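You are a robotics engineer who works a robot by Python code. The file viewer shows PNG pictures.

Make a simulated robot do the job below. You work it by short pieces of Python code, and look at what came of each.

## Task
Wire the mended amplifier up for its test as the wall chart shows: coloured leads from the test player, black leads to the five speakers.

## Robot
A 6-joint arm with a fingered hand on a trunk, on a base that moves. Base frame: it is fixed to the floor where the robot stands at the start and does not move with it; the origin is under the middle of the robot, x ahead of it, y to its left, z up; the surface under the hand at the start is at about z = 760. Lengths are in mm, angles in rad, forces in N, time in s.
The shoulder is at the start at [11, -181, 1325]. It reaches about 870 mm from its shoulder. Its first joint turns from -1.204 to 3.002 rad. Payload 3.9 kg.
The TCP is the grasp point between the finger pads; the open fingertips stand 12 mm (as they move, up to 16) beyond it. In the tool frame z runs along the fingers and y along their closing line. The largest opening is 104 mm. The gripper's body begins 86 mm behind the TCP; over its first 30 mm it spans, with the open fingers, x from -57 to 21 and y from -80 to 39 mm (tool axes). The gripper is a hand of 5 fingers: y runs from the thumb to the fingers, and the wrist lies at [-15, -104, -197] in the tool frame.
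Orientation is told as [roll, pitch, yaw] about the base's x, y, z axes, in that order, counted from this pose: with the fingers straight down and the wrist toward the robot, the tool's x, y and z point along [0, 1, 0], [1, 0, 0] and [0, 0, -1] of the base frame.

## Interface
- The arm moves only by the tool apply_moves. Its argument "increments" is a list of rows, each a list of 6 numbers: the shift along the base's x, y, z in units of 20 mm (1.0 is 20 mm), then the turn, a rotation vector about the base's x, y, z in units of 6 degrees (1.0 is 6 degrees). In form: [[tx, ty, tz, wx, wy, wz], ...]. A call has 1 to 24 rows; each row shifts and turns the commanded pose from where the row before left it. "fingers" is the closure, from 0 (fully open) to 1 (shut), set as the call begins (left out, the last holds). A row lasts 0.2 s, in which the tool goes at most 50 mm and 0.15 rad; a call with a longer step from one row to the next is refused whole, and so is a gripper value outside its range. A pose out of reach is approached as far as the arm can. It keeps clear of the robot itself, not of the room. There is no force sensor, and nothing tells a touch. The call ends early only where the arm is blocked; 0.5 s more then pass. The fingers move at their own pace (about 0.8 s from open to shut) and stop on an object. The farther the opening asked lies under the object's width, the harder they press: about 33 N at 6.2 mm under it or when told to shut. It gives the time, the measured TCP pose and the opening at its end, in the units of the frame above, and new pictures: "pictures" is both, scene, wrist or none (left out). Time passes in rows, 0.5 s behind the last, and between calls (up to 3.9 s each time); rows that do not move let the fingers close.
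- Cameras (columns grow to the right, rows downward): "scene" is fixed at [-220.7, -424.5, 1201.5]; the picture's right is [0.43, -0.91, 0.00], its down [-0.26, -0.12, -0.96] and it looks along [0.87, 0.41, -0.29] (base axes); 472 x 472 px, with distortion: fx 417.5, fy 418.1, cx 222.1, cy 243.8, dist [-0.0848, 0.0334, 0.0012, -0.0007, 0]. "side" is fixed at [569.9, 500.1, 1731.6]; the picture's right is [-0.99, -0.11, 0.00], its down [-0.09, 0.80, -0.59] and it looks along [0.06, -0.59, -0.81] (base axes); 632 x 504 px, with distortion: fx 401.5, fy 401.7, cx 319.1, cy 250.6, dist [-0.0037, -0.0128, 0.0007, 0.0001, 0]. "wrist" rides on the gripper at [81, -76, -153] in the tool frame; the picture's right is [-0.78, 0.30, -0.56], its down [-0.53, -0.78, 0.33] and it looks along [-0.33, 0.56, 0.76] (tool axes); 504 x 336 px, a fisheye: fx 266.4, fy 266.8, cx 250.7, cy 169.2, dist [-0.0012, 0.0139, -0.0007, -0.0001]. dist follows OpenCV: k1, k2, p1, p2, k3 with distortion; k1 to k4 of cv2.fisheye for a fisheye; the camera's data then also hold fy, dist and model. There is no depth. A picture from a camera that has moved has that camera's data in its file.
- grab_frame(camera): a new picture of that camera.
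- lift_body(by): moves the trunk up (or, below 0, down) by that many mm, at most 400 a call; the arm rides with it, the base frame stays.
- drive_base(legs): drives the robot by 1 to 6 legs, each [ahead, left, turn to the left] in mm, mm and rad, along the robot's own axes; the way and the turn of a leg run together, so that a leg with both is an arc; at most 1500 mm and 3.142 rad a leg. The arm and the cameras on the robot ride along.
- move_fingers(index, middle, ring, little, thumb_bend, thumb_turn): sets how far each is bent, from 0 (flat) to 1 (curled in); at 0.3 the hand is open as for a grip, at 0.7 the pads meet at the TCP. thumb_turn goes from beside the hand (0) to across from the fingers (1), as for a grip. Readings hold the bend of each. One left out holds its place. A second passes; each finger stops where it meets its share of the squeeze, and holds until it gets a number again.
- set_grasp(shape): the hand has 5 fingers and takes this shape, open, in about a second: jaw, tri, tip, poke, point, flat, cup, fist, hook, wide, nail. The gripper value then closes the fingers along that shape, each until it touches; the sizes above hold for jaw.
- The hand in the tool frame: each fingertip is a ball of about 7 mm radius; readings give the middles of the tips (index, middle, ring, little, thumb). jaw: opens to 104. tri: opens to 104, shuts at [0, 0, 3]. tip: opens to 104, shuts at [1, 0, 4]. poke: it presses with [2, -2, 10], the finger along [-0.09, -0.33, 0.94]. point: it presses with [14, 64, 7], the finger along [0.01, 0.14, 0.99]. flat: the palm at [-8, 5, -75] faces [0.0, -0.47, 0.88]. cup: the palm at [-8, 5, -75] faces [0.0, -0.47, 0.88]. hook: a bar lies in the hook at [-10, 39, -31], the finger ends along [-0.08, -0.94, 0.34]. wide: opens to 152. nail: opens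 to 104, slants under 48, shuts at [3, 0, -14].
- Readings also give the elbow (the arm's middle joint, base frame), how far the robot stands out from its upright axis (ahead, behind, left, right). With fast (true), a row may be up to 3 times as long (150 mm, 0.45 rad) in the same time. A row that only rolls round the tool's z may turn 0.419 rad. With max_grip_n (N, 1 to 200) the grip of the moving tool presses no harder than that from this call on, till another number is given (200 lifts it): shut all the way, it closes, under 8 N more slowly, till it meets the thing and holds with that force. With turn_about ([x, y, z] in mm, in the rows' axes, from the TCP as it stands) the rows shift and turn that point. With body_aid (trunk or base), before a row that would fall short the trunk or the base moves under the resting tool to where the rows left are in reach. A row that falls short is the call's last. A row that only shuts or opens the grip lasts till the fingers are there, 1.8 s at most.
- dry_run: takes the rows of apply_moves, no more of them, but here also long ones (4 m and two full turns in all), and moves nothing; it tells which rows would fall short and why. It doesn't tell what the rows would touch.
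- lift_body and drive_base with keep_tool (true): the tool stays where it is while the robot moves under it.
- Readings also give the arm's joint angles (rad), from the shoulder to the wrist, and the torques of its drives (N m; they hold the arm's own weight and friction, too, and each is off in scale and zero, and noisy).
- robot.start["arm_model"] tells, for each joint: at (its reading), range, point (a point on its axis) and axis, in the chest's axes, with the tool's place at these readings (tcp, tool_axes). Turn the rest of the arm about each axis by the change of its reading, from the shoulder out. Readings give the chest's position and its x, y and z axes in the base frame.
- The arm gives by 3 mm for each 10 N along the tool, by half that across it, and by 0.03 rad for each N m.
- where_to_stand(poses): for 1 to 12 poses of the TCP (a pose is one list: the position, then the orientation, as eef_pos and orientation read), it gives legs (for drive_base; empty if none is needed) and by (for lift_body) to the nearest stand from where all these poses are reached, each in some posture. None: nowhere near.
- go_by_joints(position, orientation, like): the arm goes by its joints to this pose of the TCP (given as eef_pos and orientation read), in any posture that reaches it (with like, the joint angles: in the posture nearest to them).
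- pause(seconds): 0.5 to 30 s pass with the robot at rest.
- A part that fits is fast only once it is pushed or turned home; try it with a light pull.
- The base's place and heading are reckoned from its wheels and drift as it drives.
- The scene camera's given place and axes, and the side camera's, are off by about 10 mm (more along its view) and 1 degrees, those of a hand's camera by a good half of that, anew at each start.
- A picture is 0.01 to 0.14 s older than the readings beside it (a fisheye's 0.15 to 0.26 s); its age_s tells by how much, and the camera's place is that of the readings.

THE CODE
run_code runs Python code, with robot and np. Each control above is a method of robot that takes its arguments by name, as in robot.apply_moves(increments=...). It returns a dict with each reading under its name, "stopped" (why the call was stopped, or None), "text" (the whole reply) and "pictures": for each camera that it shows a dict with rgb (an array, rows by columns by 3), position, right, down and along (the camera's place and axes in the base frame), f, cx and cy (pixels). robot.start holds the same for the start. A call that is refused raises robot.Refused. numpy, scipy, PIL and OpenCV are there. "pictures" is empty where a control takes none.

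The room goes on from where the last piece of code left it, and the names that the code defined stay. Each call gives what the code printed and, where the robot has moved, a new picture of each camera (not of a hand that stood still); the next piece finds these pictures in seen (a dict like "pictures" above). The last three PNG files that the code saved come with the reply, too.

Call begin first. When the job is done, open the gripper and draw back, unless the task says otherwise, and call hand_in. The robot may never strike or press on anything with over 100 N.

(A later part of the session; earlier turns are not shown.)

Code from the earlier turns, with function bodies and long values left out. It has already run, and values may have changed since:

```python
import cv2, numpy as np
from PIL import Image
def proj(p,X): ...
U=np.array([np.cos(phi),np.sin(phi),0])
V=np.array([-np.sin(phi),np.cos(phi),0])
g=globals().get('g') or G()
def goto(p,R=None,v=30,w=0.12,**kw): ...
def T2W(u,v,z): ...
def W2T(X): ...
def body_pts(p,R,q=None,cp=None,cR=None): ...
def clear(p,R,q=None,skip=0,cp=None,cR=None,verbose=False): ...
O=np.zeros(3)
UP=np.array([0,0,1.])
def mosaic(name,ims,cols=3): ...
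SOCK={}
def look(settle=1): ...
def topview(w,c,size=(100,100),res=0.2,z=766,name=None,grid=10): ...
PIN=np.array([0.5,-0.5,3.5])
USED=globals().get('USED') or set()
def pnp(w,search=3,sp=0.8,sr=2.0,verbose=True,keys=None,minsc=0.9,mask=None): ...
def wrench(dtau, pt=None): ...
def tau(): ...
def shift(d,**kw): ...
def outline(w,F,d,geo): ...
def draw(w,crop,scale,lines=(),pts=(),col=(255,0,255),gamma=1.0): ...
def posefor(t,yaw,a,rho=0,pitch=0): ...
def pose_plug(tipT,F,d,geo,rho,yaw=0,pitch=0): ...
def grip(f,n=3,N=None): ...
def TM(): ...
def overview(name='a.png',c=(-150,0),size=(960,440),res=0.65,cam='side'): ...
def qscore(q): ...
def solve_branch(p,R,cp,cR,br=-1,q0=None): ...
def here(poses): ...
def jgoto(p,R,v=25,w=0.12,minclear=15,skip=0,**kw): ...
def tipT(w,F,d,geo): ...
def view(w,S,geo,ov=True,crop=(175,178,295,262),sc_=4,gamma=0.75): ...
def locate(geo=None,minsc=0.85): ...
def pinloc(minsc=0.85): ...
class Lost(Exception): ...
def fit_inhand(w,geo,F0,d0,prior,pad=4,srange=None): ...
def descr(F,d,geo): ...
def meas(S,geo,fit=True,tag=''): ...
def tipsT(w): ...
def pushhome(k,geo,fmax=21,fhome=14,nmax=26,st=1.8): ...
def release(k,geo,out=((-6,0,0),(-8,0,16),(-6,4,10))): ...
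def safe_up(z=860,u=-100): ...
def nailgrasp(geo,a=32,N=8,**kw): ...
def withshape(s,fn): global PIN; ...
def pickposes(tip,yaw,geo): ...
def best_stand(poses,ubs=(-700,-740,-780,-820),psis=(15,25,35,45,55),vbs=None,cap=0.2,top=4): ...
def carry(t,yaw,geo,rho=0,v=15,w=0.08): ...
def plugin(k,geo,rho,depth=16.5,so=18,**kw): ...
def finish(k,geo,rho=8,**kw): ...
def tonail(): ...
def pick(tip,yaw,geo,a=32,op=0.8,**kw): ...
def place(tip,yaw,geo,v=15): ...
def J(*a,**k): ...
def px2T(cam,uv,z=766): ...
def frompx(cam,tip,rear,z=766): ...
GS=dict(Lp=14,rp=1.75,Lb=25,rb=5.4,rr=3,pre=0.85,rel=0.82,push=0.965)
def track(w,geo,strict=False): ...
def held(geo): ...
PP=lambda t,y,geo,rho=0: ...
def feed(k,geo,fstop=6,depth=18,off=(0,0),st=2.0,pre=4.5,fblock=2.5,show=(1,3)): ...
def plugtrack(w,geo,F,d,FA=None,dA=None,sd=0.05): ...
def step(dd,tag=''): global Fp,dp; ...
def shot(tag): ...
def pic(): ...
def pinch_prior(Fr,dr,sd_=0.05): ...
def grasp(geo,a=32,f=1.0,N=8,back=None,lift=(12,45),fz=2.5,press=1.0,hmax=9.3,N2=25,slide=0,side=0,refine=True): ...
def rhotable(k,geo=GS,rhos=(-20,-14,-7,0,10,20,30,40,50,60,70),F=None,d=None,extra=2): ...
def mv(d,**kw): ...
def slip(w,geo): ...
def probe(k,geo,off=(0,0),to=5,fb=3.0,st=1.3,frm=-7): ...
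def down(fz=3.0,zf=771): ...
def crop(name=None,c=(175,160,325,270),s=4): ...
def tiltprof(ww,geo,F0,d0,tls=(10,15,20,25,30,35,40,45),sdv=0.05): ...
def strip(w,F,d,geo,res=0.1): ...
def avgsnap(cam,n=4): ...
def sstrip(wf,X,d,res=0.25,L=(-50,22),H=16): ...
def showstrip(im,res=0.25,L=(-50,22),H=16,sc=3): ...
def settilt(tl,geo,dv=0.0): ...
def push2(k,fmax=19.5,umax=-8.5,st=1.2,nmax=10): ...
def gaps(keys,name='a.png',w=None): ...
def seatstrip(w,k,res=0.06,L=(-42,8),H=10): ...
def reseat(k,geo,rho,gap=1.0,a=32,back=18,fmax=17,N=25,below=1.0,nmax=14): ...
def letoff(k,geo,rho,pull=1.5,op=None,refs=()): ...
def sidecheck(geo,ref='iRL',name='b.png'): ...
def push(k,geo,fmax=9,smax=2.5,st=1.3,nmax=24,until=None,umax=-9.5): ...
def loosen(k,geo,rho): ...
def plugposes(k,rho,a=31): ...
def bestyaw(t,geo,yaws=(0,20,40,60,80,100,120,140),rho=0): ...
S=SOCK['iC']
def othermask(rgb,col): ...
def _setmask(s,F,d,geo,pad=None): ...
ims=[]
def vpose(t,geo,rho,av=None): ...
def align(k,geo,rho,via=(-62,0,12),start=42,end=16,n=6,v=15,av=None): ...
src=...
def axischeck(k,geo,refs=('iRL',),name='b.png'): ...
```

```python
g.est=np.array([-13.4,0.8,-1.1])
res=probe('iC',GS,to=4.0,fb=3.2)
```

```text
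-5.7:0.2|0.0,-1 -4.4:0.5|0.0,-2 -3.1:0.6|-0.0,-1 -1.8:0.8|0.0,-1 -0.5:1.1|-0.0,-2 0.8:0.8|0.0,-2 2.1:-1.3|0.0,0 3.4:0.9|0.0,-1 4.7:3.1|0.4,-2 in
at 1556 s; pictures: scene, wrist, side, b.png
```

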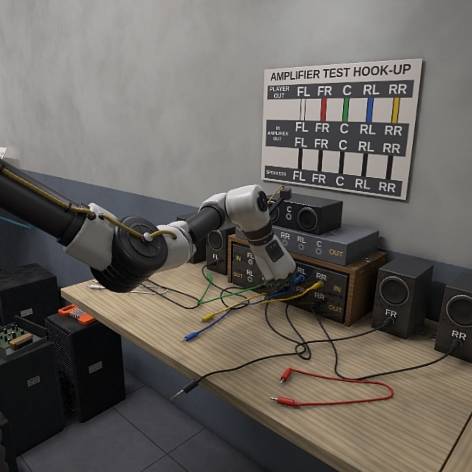

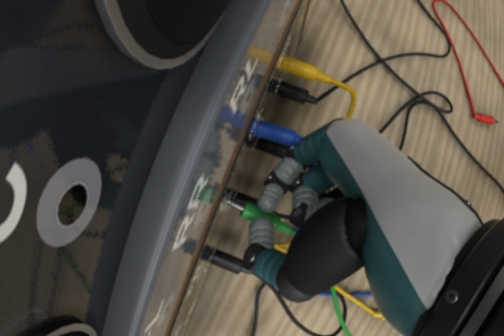

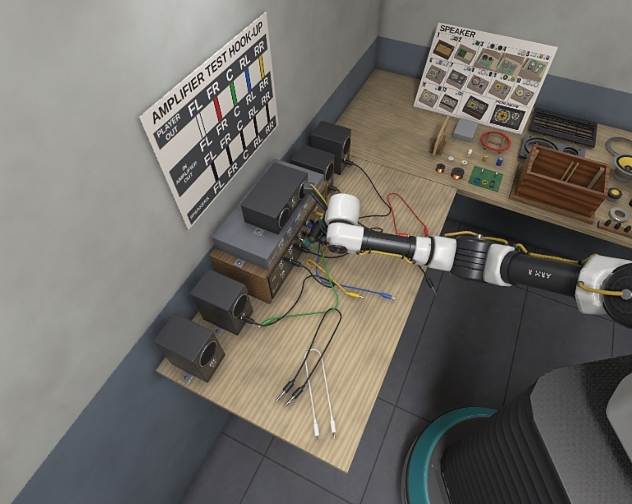

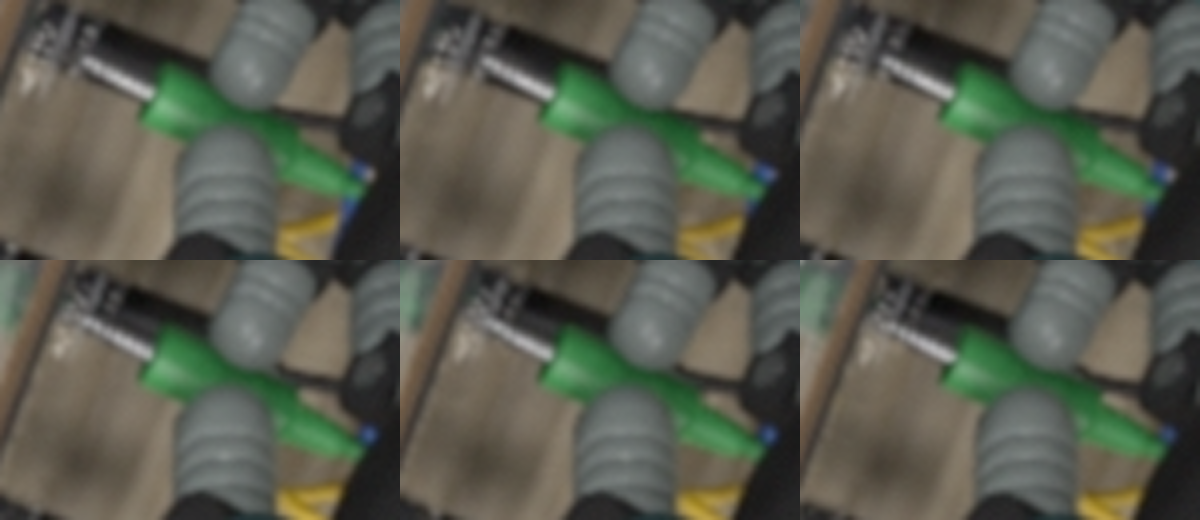

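```python
src='''
def level(geo,ang=None,n=3,fw=0.5):
    ang=g.ang if ang is None else ang; L=(g.F-PIN)@g.d+geo['Lp']-1; dv,dz=L*np.sin(np.radians(ang)); log=[]
    for i in range(n):
        shift((0,dv/n,dz/n)); mv((fw,0,0)); Fz=wrench(tau()-g.t0); w=look(0); sl,sa=slip(w,geo); log.append('%s|%.1f,%.0f'%(Fz.round(1),sl-g.s0,sa))
    print('level',round(dv,1),round(dz,1),' '.join(log))
'''
open('lib33.py','a').write(src); exec(src)
level(GS)
grip(1.0,3,25)
dep,Fz=push('iC',GS,fmax=10,smax=3.5,nmax=8,until=8)
```

```text
level -1.8 3.0 [-1.2  2.3 -1. ]|0.4,-3 [-2.4  3.3 -2. ]|0.4,-2 [-3.4  4.2 -3.2]|0.7,-4
2.5:4.4|0.6,-1 4.1:9.1|0.6,-0 4.2:9.3|1.0,0 3.4:11.6|1.1,-1
F [-11.6   4.2  -2. ] dep [3.4 0.4 3.1] pinch [-23.7  -1.7   0.1] clear (9.4, 'spkC', 20)
at 1561 s; pictures: scene, wrist, side, b.png
```

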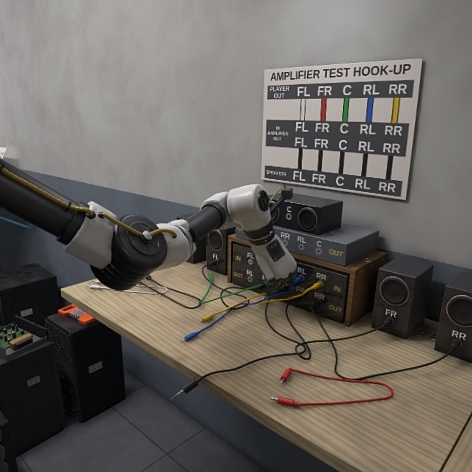

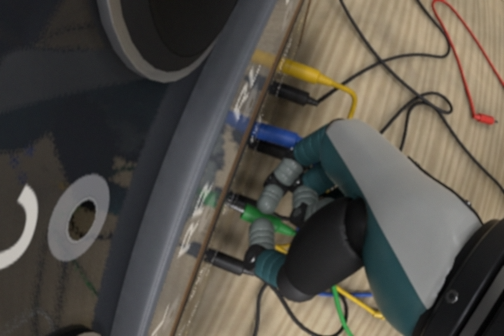

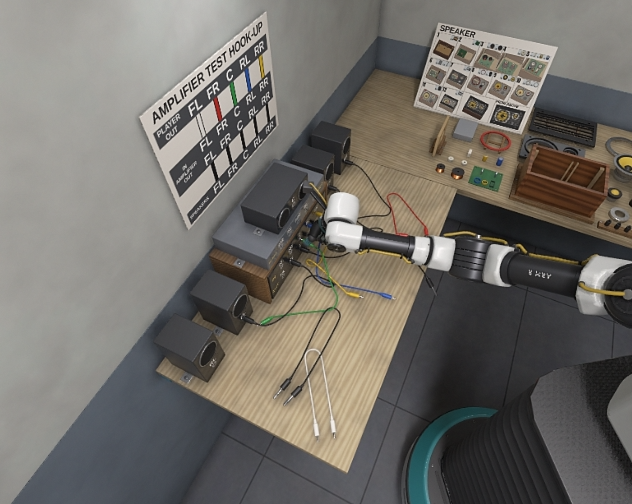

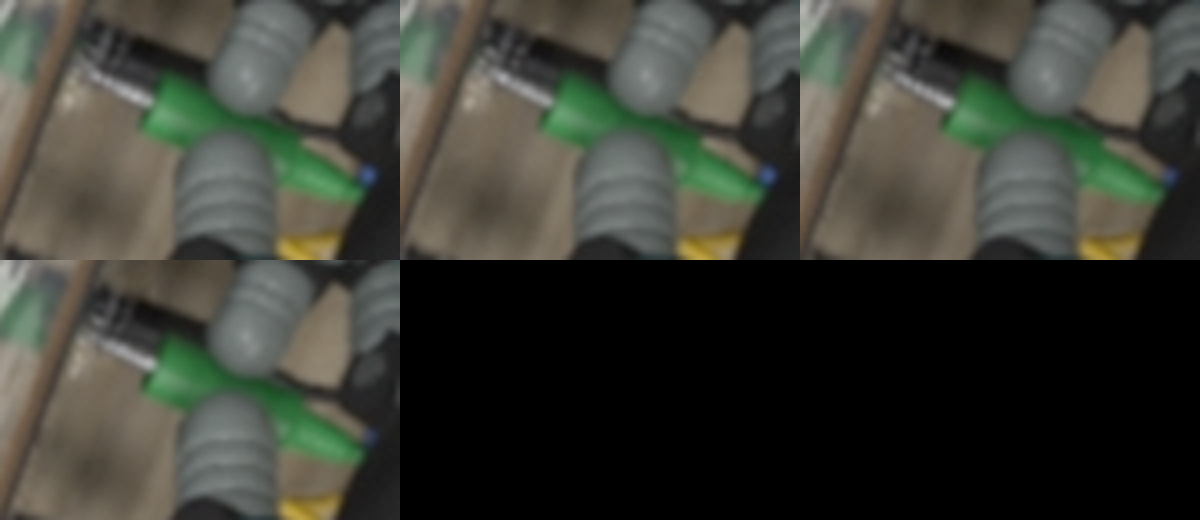

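```python
mv((-4,1.5,0),n=2); print(wrench(tau()-g.t0).round(1)); grip(1.0,3,15); mv((-8,0.5,-1),n=2); mv((-20,3,0),n=3)
src='''
def plugclear(p,R,skipk=(),op=0):
    Sp=body_pts(p,R); T=W2T(Sp[:,:3]); r=Sp[:,3].copy(); best=(1e9,None,None)
    if op:
        sh=np.zeros(len(T)); sh[[0,2,4]]=[op,op,op*0.7]; sh[[1,3,5]]=[-op,-op,-op*0.7]; T=W2T(Sp[:,:3]+sh[:,None]*R[:,1])
    for k in USED:
        if k in skipk: continue
        S=SOCK[k]
        for u0,u1,rr in ((0,-25,6.0),(-25,-38,3.5)):
            c=np.c_[np.clip(T[:,0],S[0]+u1,S[0]+u0),np.full(len(T),S[1]),np.full(len(T),S[2])]; d=np.linalg.norm(T-c,axis=1)-r-rr; i=d.argmin()
            if d[i]<best[0]: best=(round(float(d[i]),1),k,int(i))
    return best
def rhotable(k,geo=GS,rhos=(-20,-14,-7,0,10,20,30,40,50,60,70),extra=2,av=None):
    out=[]
    for rho in rhos:
        p,R=vpose(SOCK[k]+[geo['Lp']+extra,0,0],geo,rho,av); q=solve_branch(p,R,g.cp,g.cR,q0=g.q)
        c=clear(p,R,q,skip=6); pc=min(plugclear(*vpose(SOCK[k]+[x,0,0],geo,rho,av),skipk=(k,),op=4) for x in (-10,0,geo['Lp']+extra))
        out.append('%d:%s/%s%d/%s%d'%(rho,'-' if q is None else '%.2f'%qscore(q),c[1][:3],c[0],pc[1],pc[0]))
    print(k,' '.join(out))
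'''
open('lib33.py','a').write(src); exec(src)
print(plugclear(*vpose(S+[4,-1.8,3],GS,30,27)))
w=look(); track(w,GS); print(descr(g.F,g.d,GS)); tiltprof(w,GS,g.F,g.d,tls=(5,10,15,20,25,30))
rhotable('iC',av=27,rhos=(-20,-14,-7,0,7,14,20)); rhotable('iC',av=27,rhos=(-20,-14,-7,0,7,14,20),extra=-4)
gaps(['iRL','iRR'],'a.png'); sidecheck(GS)
```

```text
[-4.2  0.4 -4.8]
(-8.6, 'iRL', 4)
tip [27.3 -1.6 -3.3] F [14.4 -2.9 -7.7] tilt 19.0 side 5.4 rms 1.46
5:1.769(1.0) 10:1.581(2.8) 15:1.477(4.3) 20:1.449(5.8) 25:1.474(7.9) 30:1.494(9.8)
iC -20:0.12/pla5/iRL10 -14:0.16/amp7/iRL5 -7:0.20/spk2/iRL1 0:0.24/spk-1/iRL-2 7:0.27/spk-1/iRL-7 14:0.29/spk0/iRL-13 20:0.30/spk0/iRL-14
iC -20:0.15/pla8/iRL10 -14:0.19/amp13/iRL5 -7:0.23/spk7/iRL1 0:0.26/spk4/iRL-2 7:0.29/spk4/iRL-7 14:0.31/spk5/iRL-13 20:0.33/spk5/iRL-14
gaps {'iRL': 0.2, 'iRR': -0.4} rings 6
side gain 0.59
at 1568 s; pictures: scene, wrist, side, a.png, b.png
```

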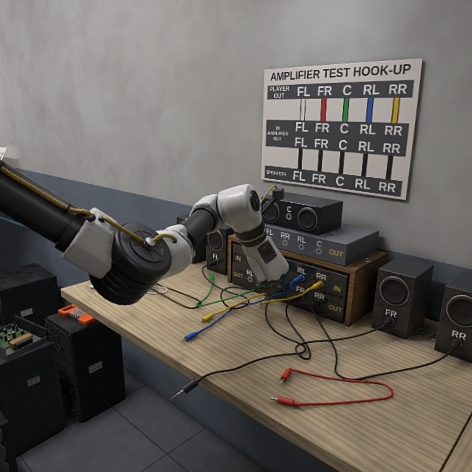

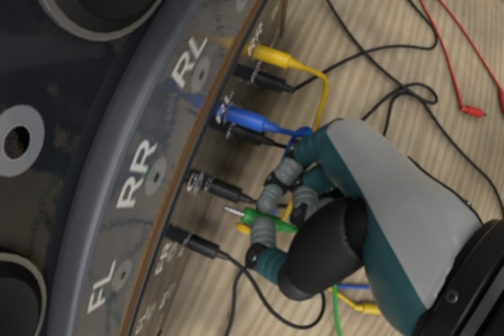

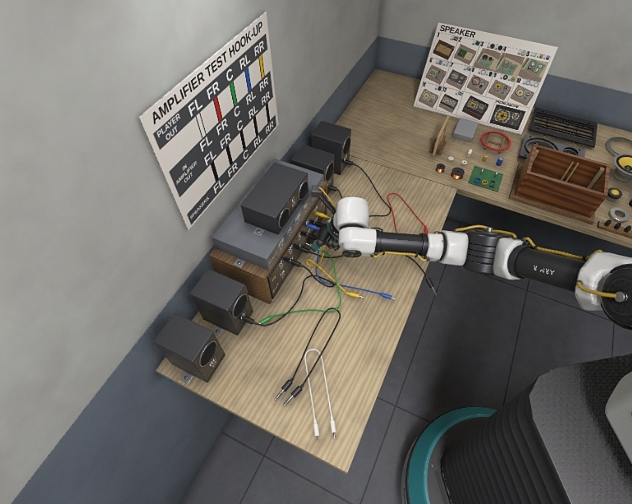

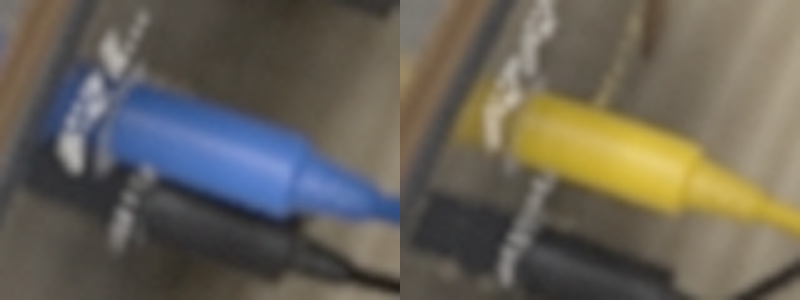

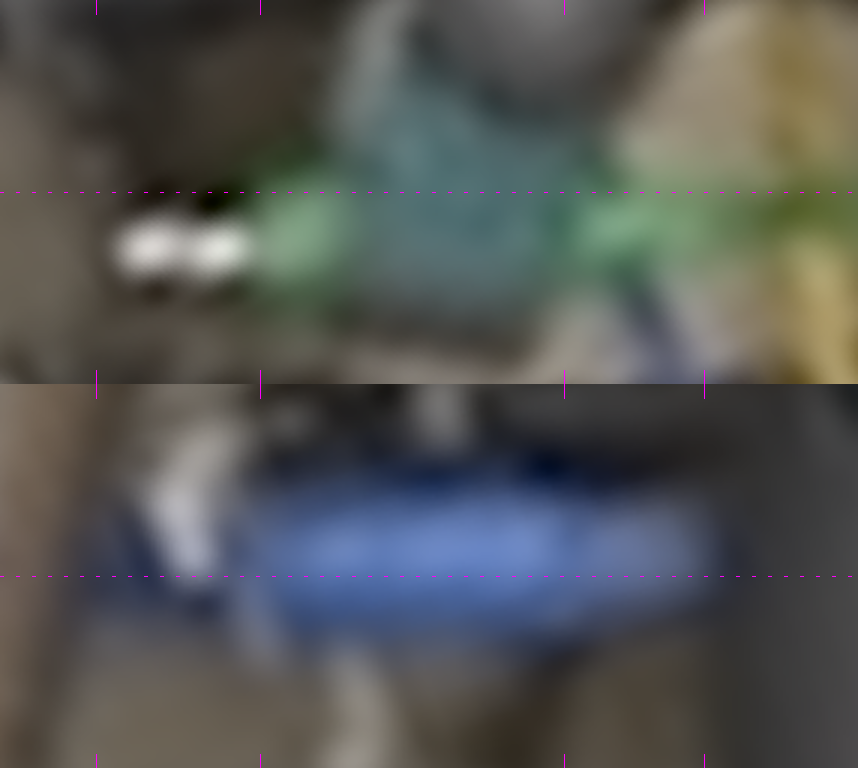

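```python
print(g.r['fingertips'],g.r['opening'],g.r['bend'],wrench(tau()-g.t0))
w=locate(GS); print(w['nr'],w['dx'],g.bias)
mosaic('a.png',[draw(x,(205,180,305,250),6,gamma=0.8) for x in (g.wtab,g.wal,w)],3)
wf=avgsnap('side',4); X=w['p']+w['R']@g.F; q=proj(wf,X)[0]
tipsW=[w['p']+w['R']@np.array(t) for t in (w['tips'][0],w['tips'][4])]
wf['rgb']=wf['rgb'].astype(np.uint8)
Image.fromarray(draw(wf,(q[0]-25,q[1]-20,q[0]+35,q[1]+25),14,outline(wf,X,w['R']@g.d,GS),pts=list(proj(wf,tipsW)),gamma=0.7)).save('b.png')
```

```text
[[2.7, 9.2, -12.8], [-7.8, -2.0, -58.2], [-25.4, -4.2, -66.0], [-36.7, -5.2, -69.7], [0.5, -9.8, -14.7]] 1.4 [0.75, 1.0, 1.0, 1.0, 0.5, 1.0] [5.85 0.97 0.78]
5 [-0.39 -0.06 -0.28  1.39  1.44 -2.03] [-1.15 -0.02 -1.61]
at 1568 s; pictures: scene, wrist, side, a.png, b.png
```

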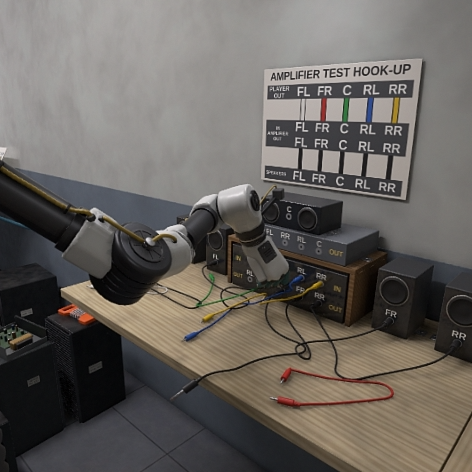

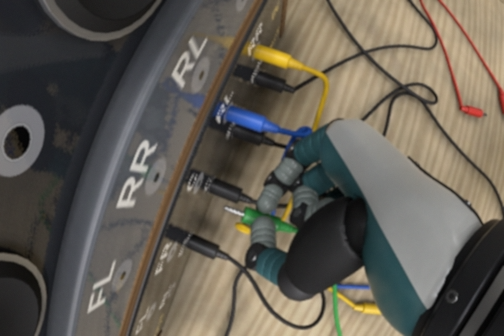

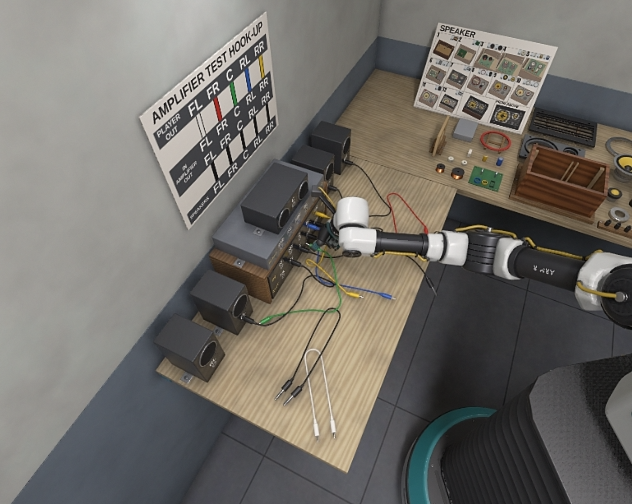

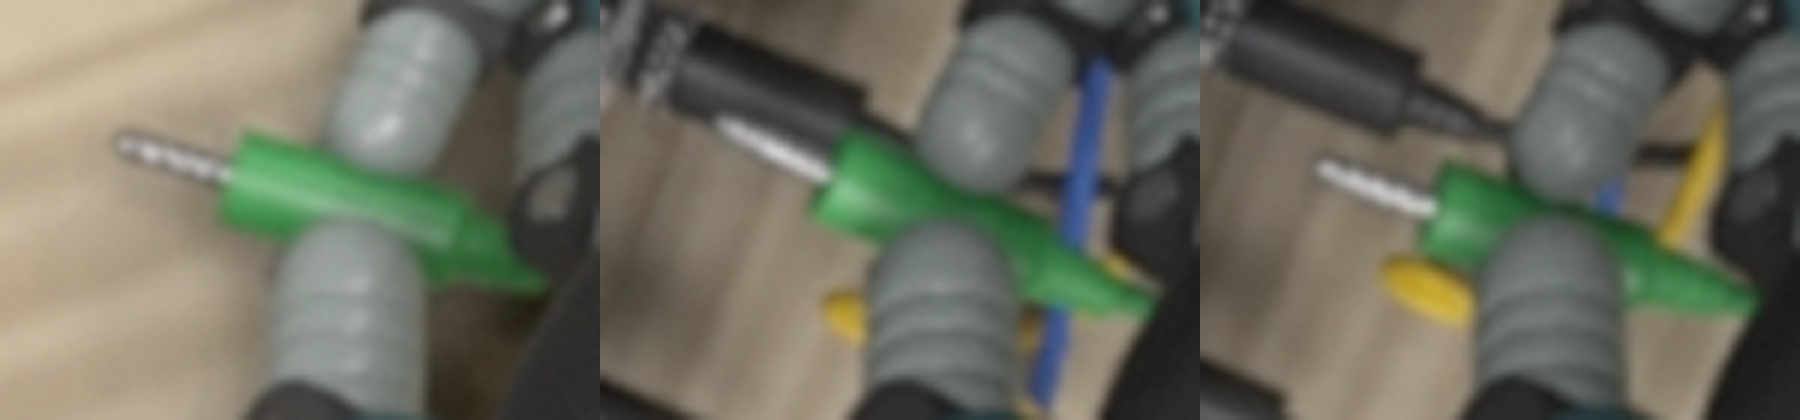

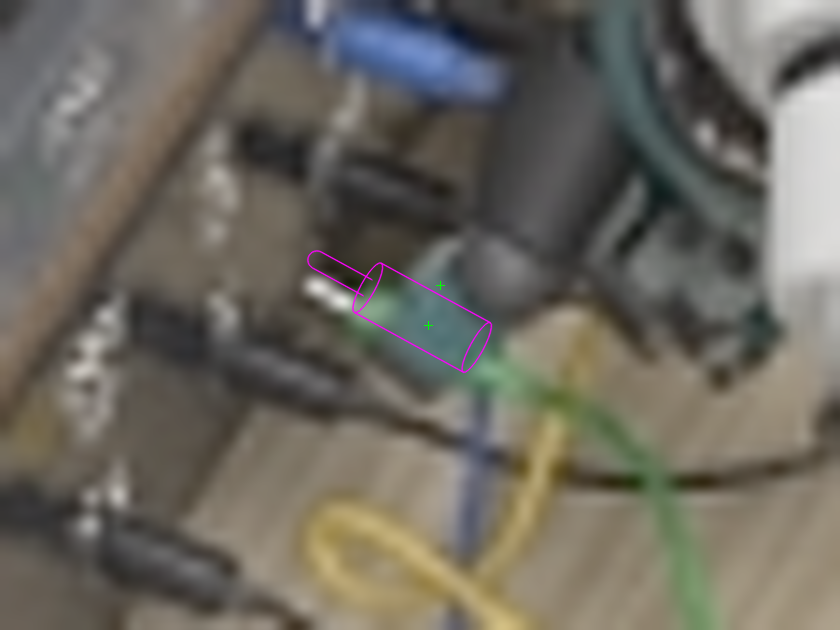

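```python
print(here([posefor((-190,-45,z),5,30) for z in (830,775)]))
shift((-30,5,0),n=4)
goto(*posefor((-130,-20,825),5,30,10),v=10); goto(*posefor((-195,-45,795),5,30,0),v=10); ims=[crop()]
goto(*posefor((-195,-45,775),5,30,0),v=6); ims.append(crop()); print(g.r['opening'])
shift((0,0,-2)); grip(0.9,3,8); grip(0.8,3,200); shift((0,0,22),n=3); ims.append(crop())
goto(*posefor((-210,-28,805),5,30),v=10); w=look()
topview(w,(-180,-20),(240,200),0.25,name='b.png',grid=20); mosaic('a.png',ims)
```

```text
[0.35, 0.48]
0.0
at 1582 s; pictures: scene, wrist, side, b.png, a.png
```

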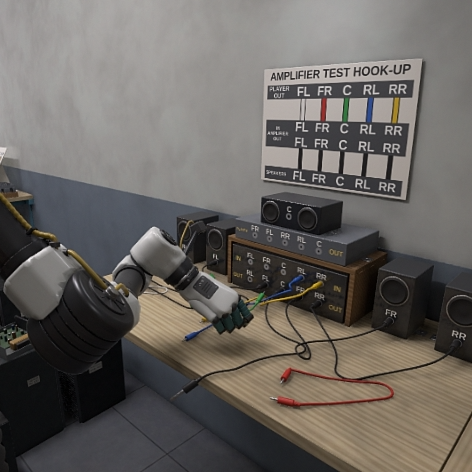

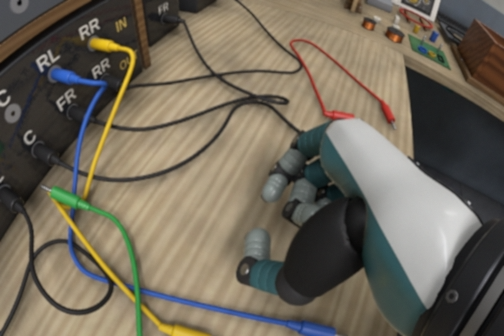

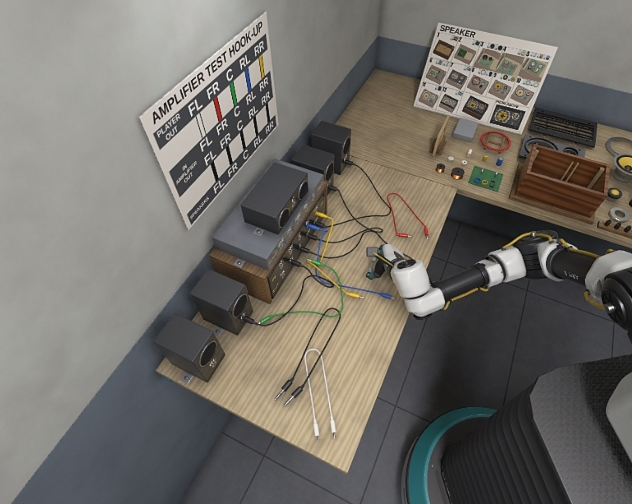

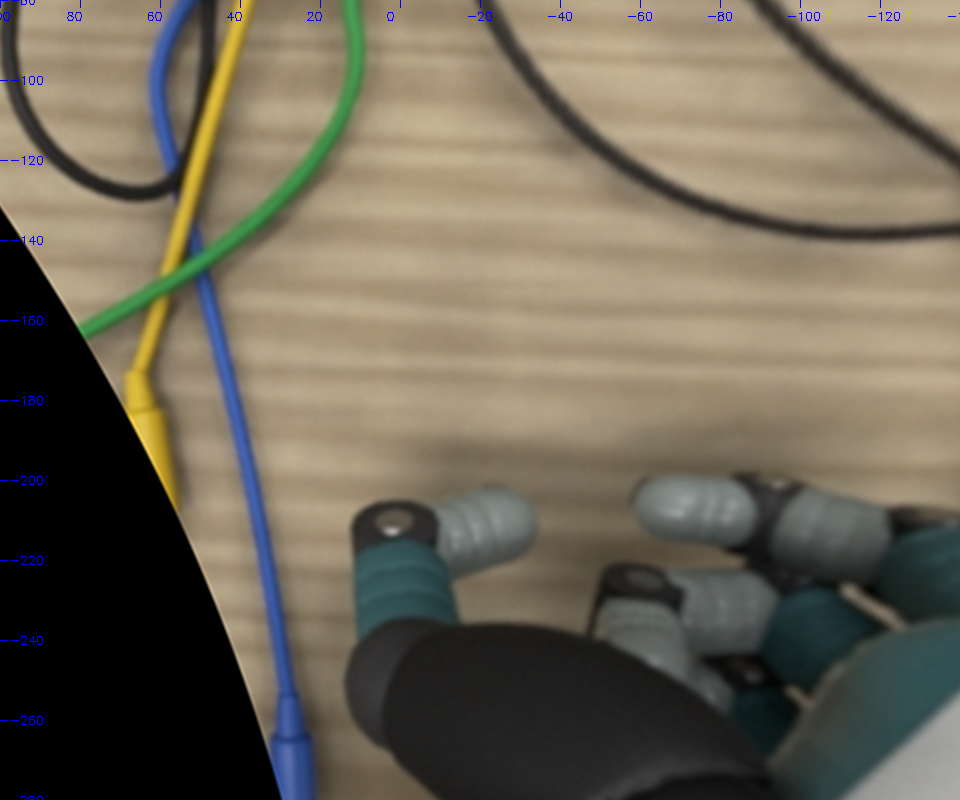

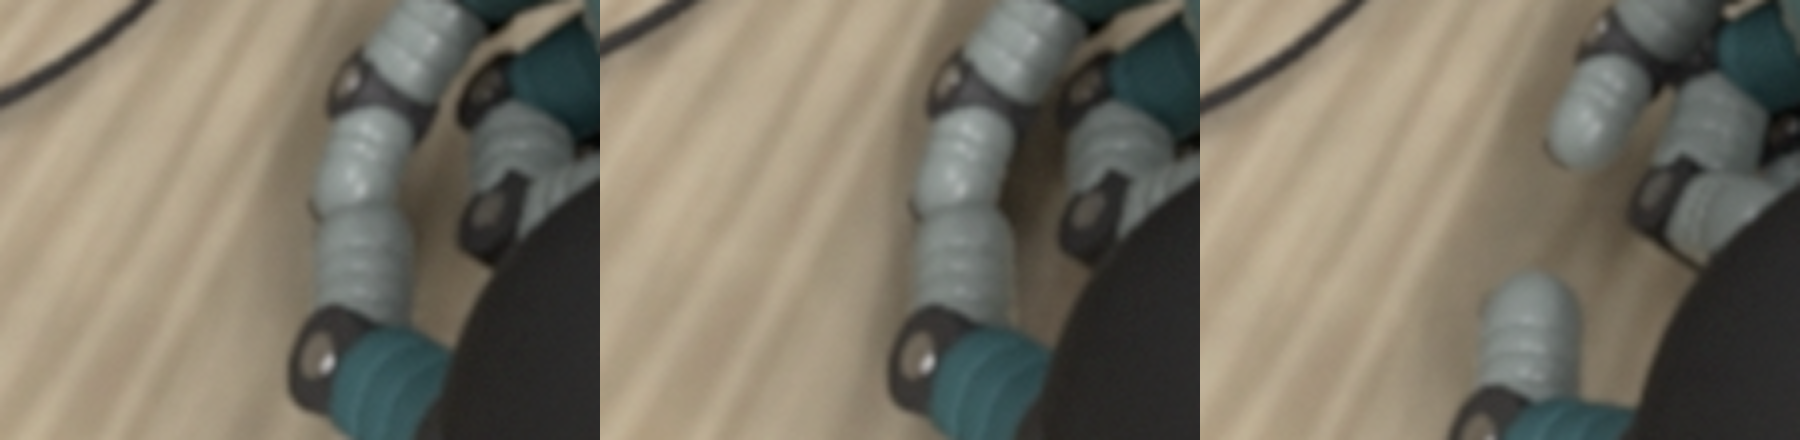

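```python
goto(*posefor((-150,0,835),10,32),v=15); w1=pnp(look()); 
Image.fromarray(draw(w1,(20,90,300,336),4,gamma=0.8)).save('a.png')
overview('b.png',c=(-150,150),size=(480,320),res=0.42)
```

```text
pnp ['iFL', 'iFR', 'iC', 'oRL', 'pFL', 'pRR', 'pRL'] rms 0.06 max 0.13 d(uvz) [0.23 0.32 0.96] rot [ 1.6  0.2 -1.8] sd [0.09 0.14 0.15]
at 1584 s; pictures: scene, wrist, side, a.png, b.png
```

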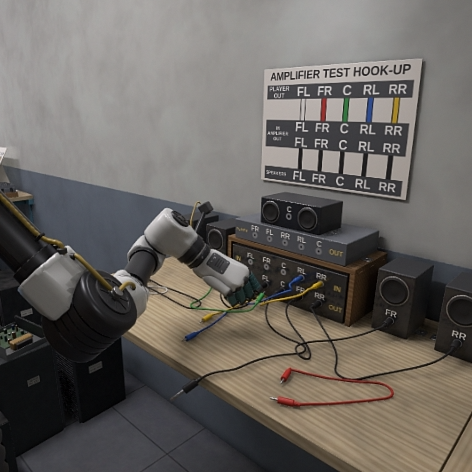

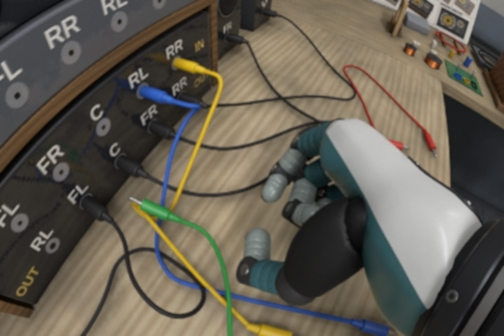

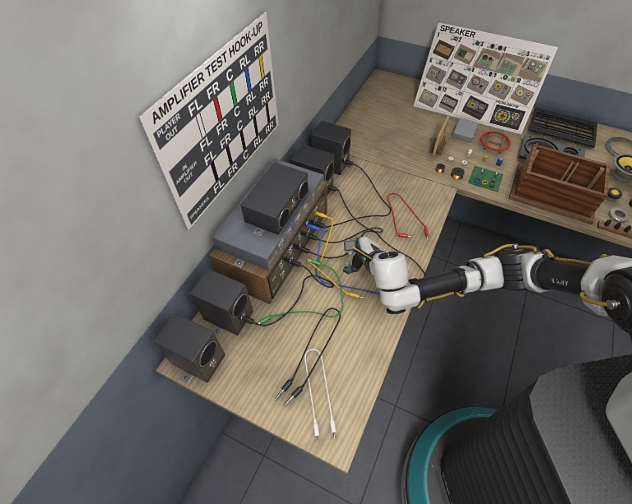

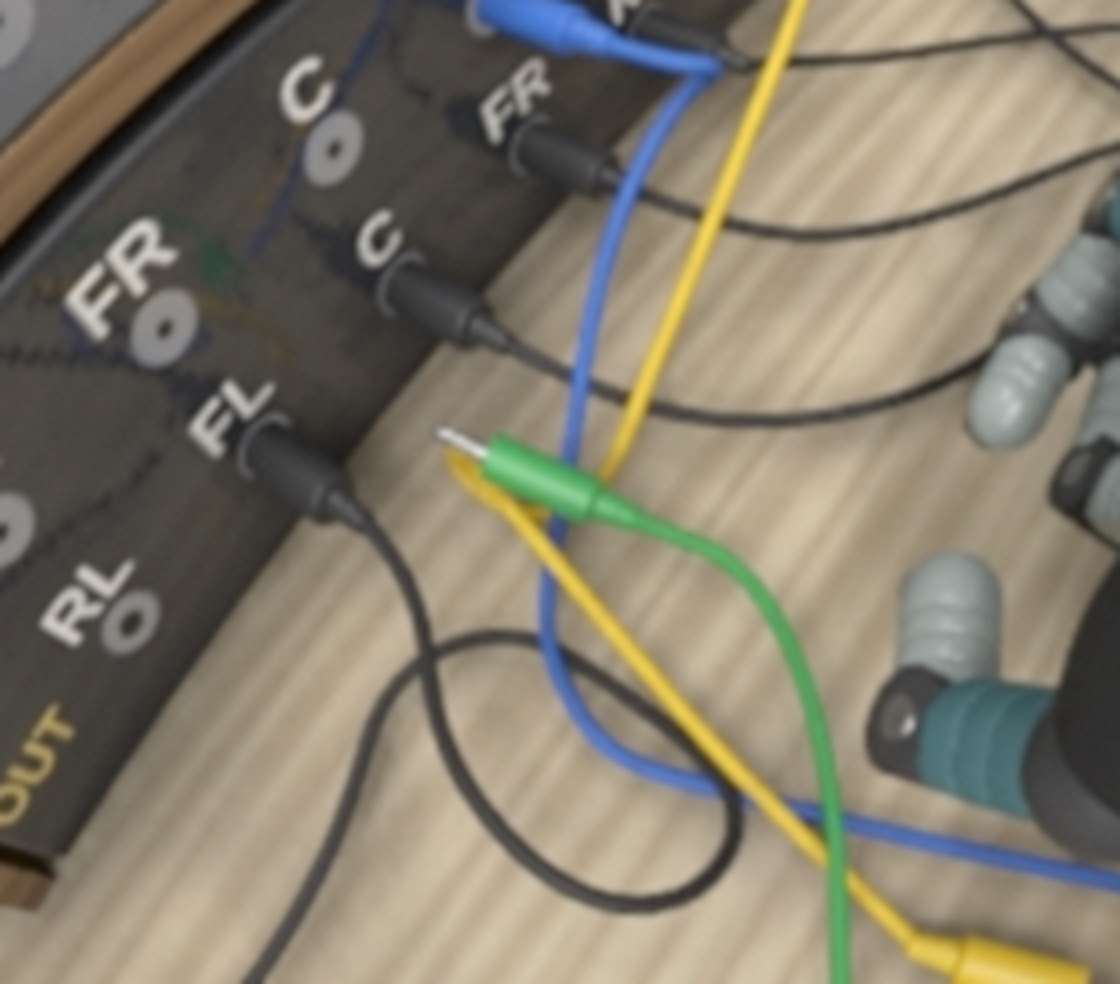

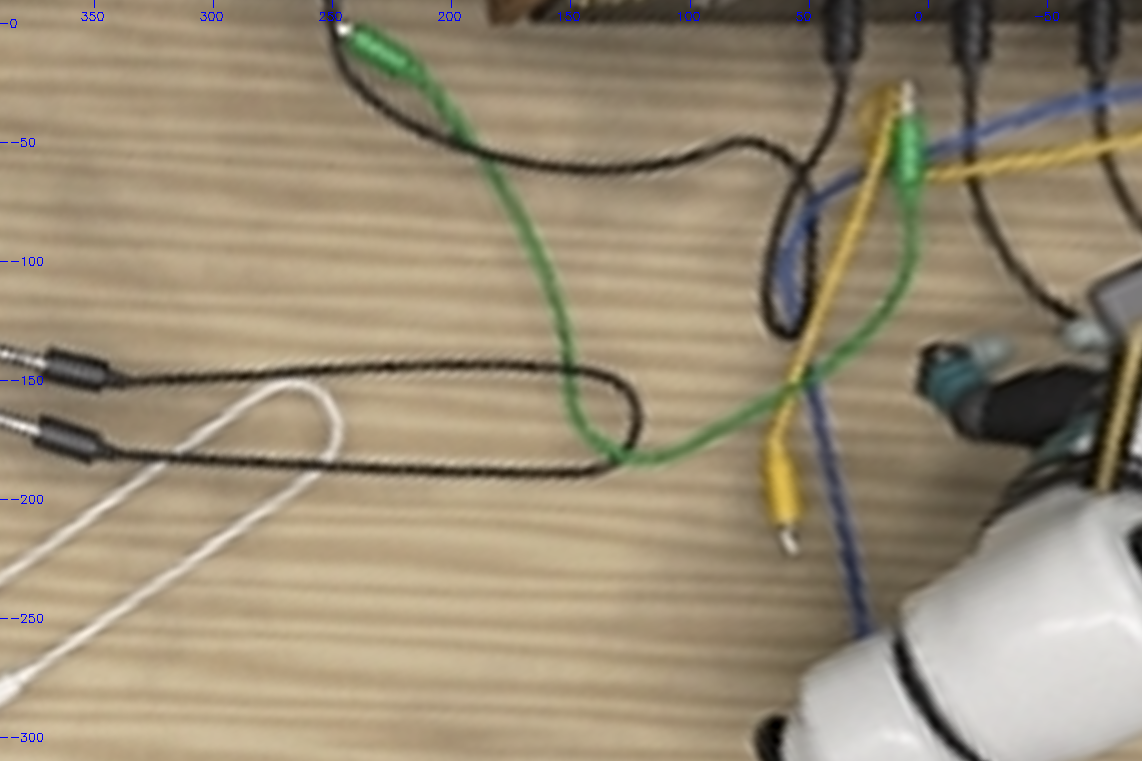

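```python
goto(*posefor((-125,10,825),5,34,35),v=15); w2=pnp(look())
def greenline(w,box):
    I=w['rgb'].astype(float); s=I.sum(2)+10; m=(I[...,1]/s>0.42)&(I[...,0]/s<0.33); 
    return m
def carve(ws,col,c,size,res=1.0):
    us=np.arange(c[0]-size[0]/2,c[0]+size[0]/2,res);vs=np.arange(c[1]-size[1]/2,c[1]+size[1]/2,res);zs=np.arange(761,c[2],res)
    Gd=np.stack(np.meshgrid(us,vs,zs,indexing='ij'),-1).reshape(-1,3); X=Gd[:,:1]*U+Gd[:,1:2]*V+Gd[:,2:]*UP+O; ok=np.ones(len(X),bool)
    for w in ws:
        I=w['rgb'].astype(float); s=I.sum(2)+15; r,gg,b=[(I[...,i]+5)/s for i in range(3)]
        m={'yellow':(b<0.20)&(r>0.40)&(gg>0.33)&(s>150),'blue':(b>0.42),'green':(gg>0.42)&(r<0.33),'red':(r>0.52)&(gg<0.28)}[col]
        q=np.round(proj(w,X)).astype(int); ins=(q[:,0]>=0)&(q[:,0]<m.shape[1])&(q[:,1]>=0)&(q[:,1]<m.shape[0]); o=np.zeros(len(X),bool); o[ins]=m[q[ins,1],q[ins,0]]; ok&=o
    return Gd[ok]
Pg=carve([w1,w2],'green',(-80,15,820),(120,80))
for u in range(-35,-135,-8):
    s=Pg[np.abs(Pg[:,0]-u)<2]
    if len(s): print(u,s.mean(0).round(1),s.std(0).round(1),len(s))
Image.fromarray(draw(w2,(60,110,340,336),4,gamma=0.8)).save('a.png')
```

```text
pnp ['iFL', 'iFR', 'iC', 'oRL', 'pFR', 'pFL', 'pRR', 'pRL'] rms 0.08 max 0.17 d(uvz) [-0.33  0.42 -1.13] rot [ 2.6  0.2 -0.2] sd [0.09 0.09 0.1 ]
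-43 [-43.2  22.3 773.3] [0.8 1.2 4.2] 144
-51 [-51.1  21.9 781.5] [0.8 2.4 8.3] 636
-59 [-59.   20.7 782.7] [ 0.8  2.5 10.4] 833
-67 [-67.   19.2 782.6] [0.8 2.6 8.9] 768
-75 [-74.9  17.8 783.5] [0.8 1.8 8.5] 447
-83 [-82.9  15.5 777.7] [0.8 1.  4.4] 138
-91 [-90.9  13.4 773.8] [0.8 0.8 3.6] 96
-99 [-99.   12.2 771.8] [0.8 0.8 3.9] 104
-107 [-107.1   13.4  769.5] [0.8 0.7 3.7] 86
-115 [-115.1   17.   769.6] [0.8 0.9 4.4] 124
-123 [-123.    22.1  770.1] [0.8 1.2 5.3] 180
-131 [-131.    28.9  770. ] [0.8 1.3 5.4] 208
at 1587 s; pictures: scene, wrist, side, a.png
```

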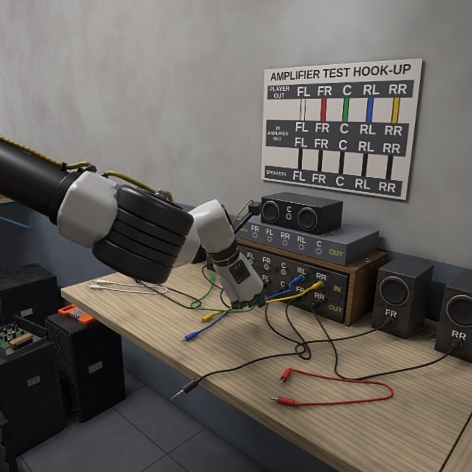

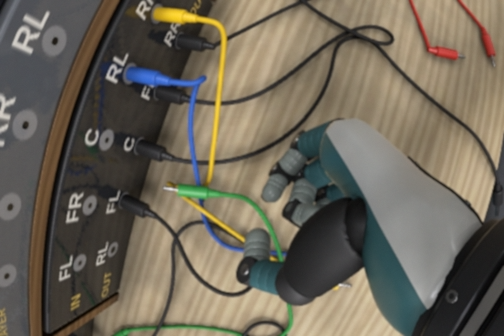

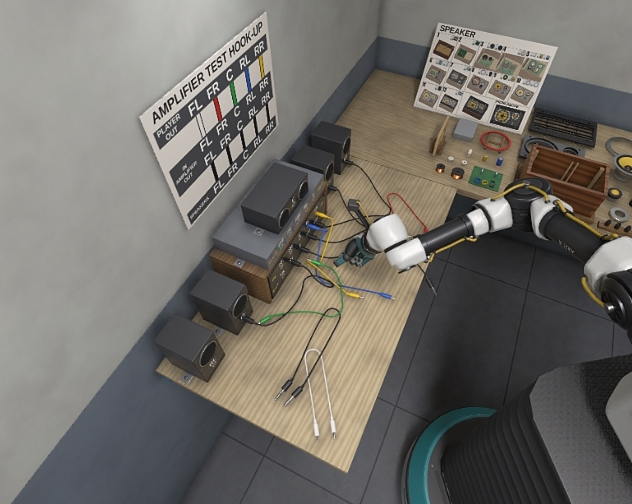

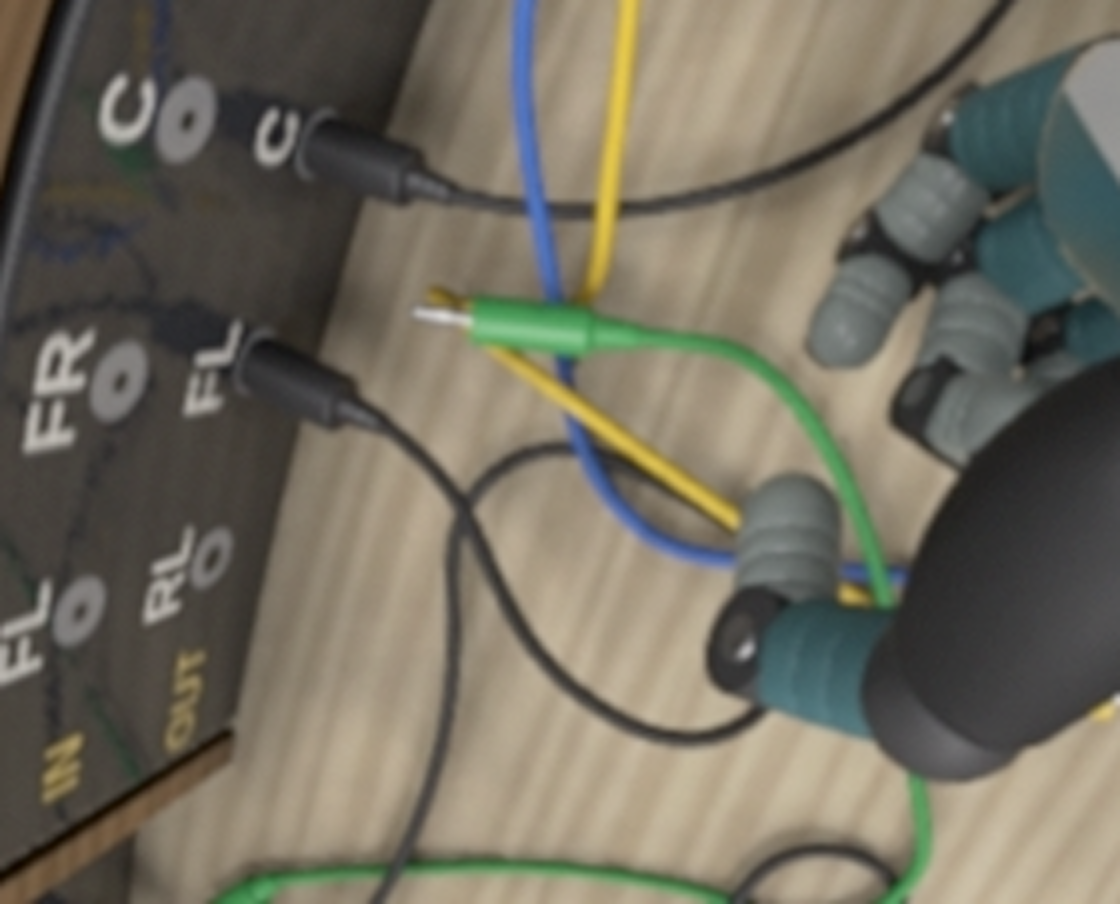

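```python
grip(0.87,2,200)
goto(*posefor((-99,12,805),5,27,0),v=12); ims=[crop()]
goto(*posefor((-98,12,783),5,27,0),v=8); w,e=pinloc(); print(e,w['nr']); t0=tau()
shift(np.array([-98,12.3,771.5])-e,n=3); print(wrench(tau()-t0).round(1)); ims.append(crop())
grip(1.0,6,8); print(g.r['opening'],g.r['fingertips'][0],g.r['fingertips'][4]); ims.append(crop())
shift((-12,-5,6),n=3); ims.append(crop()); mosaic('a.png',ims,2)
```

```text
[-98.37  12.75 782.98] 4
[-0.2 -0.2  0.5]
0.0 [3.8, 4.3, -13.1] [3.1, -11.3, -15.0]
at 1597 s; pictures: scene, wrist, side, a.png
```

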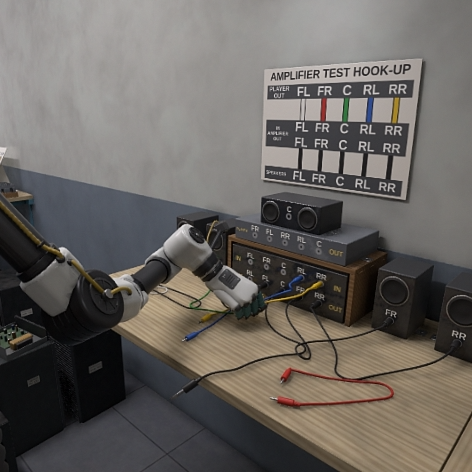

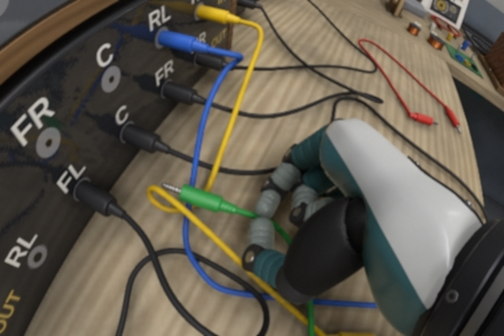

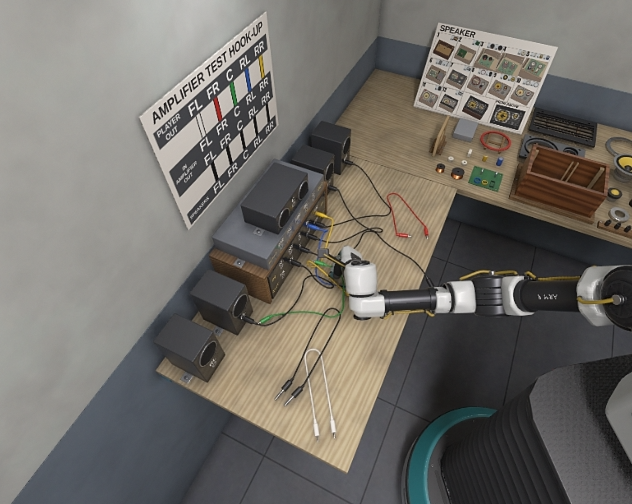

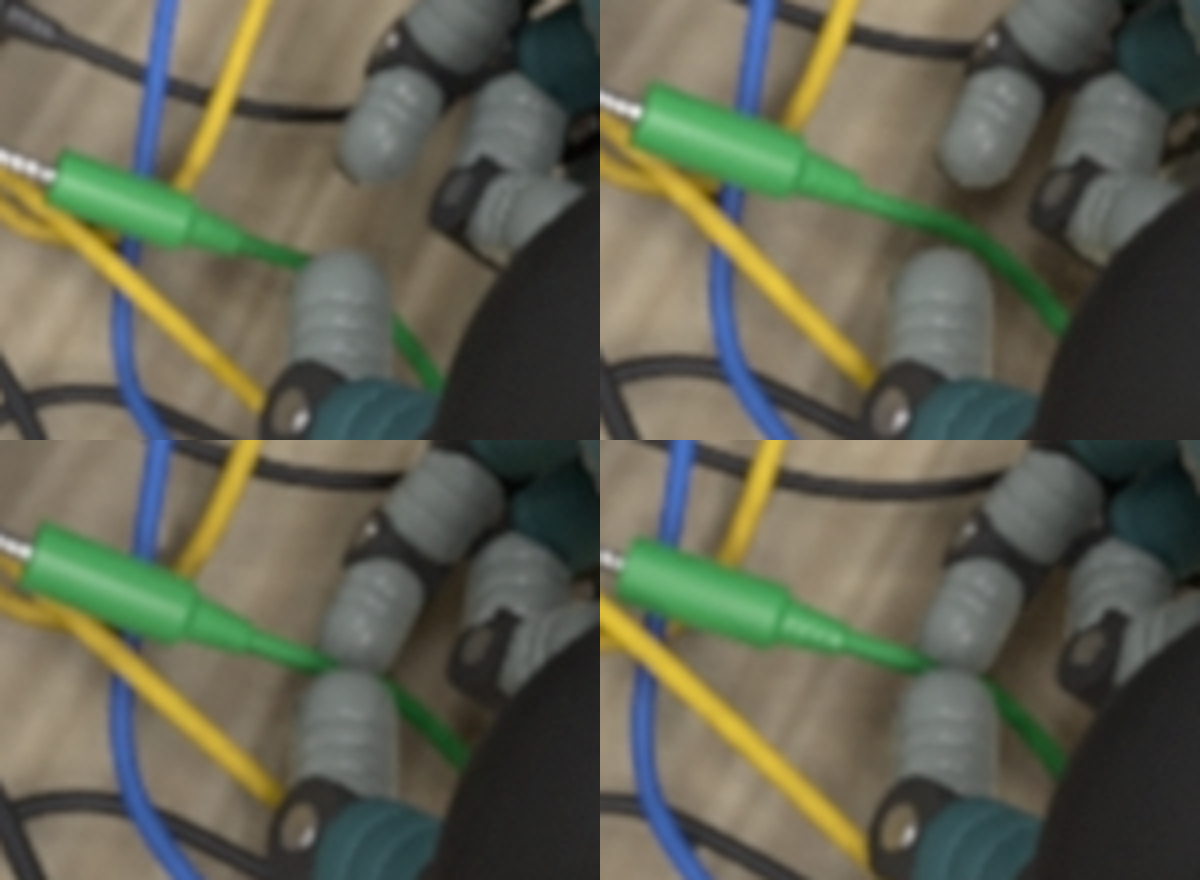

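```python
goto(*posefor((-160,-15,792),5,27,0),v=10); ims=[crop()]
goto(*posefor((-245,-55,785),0,27,0),v=10); ims.append(crop())
goto(*posefor((-245,-55,770),0,27,0),v=6); ims.append(crop()); grip(0.8,4,200); shift((0,0,30),n=3)
goto(*posefor((-225,-35,810),0,30),v=10); w=look()
topview(w,(-205,-20),(240,180),0.25,name='b.png',grid=20); mosaic('a.png',ims)
```

```text
at 1610 s; pictures: scene, wrist, side, b.png, a.png
```

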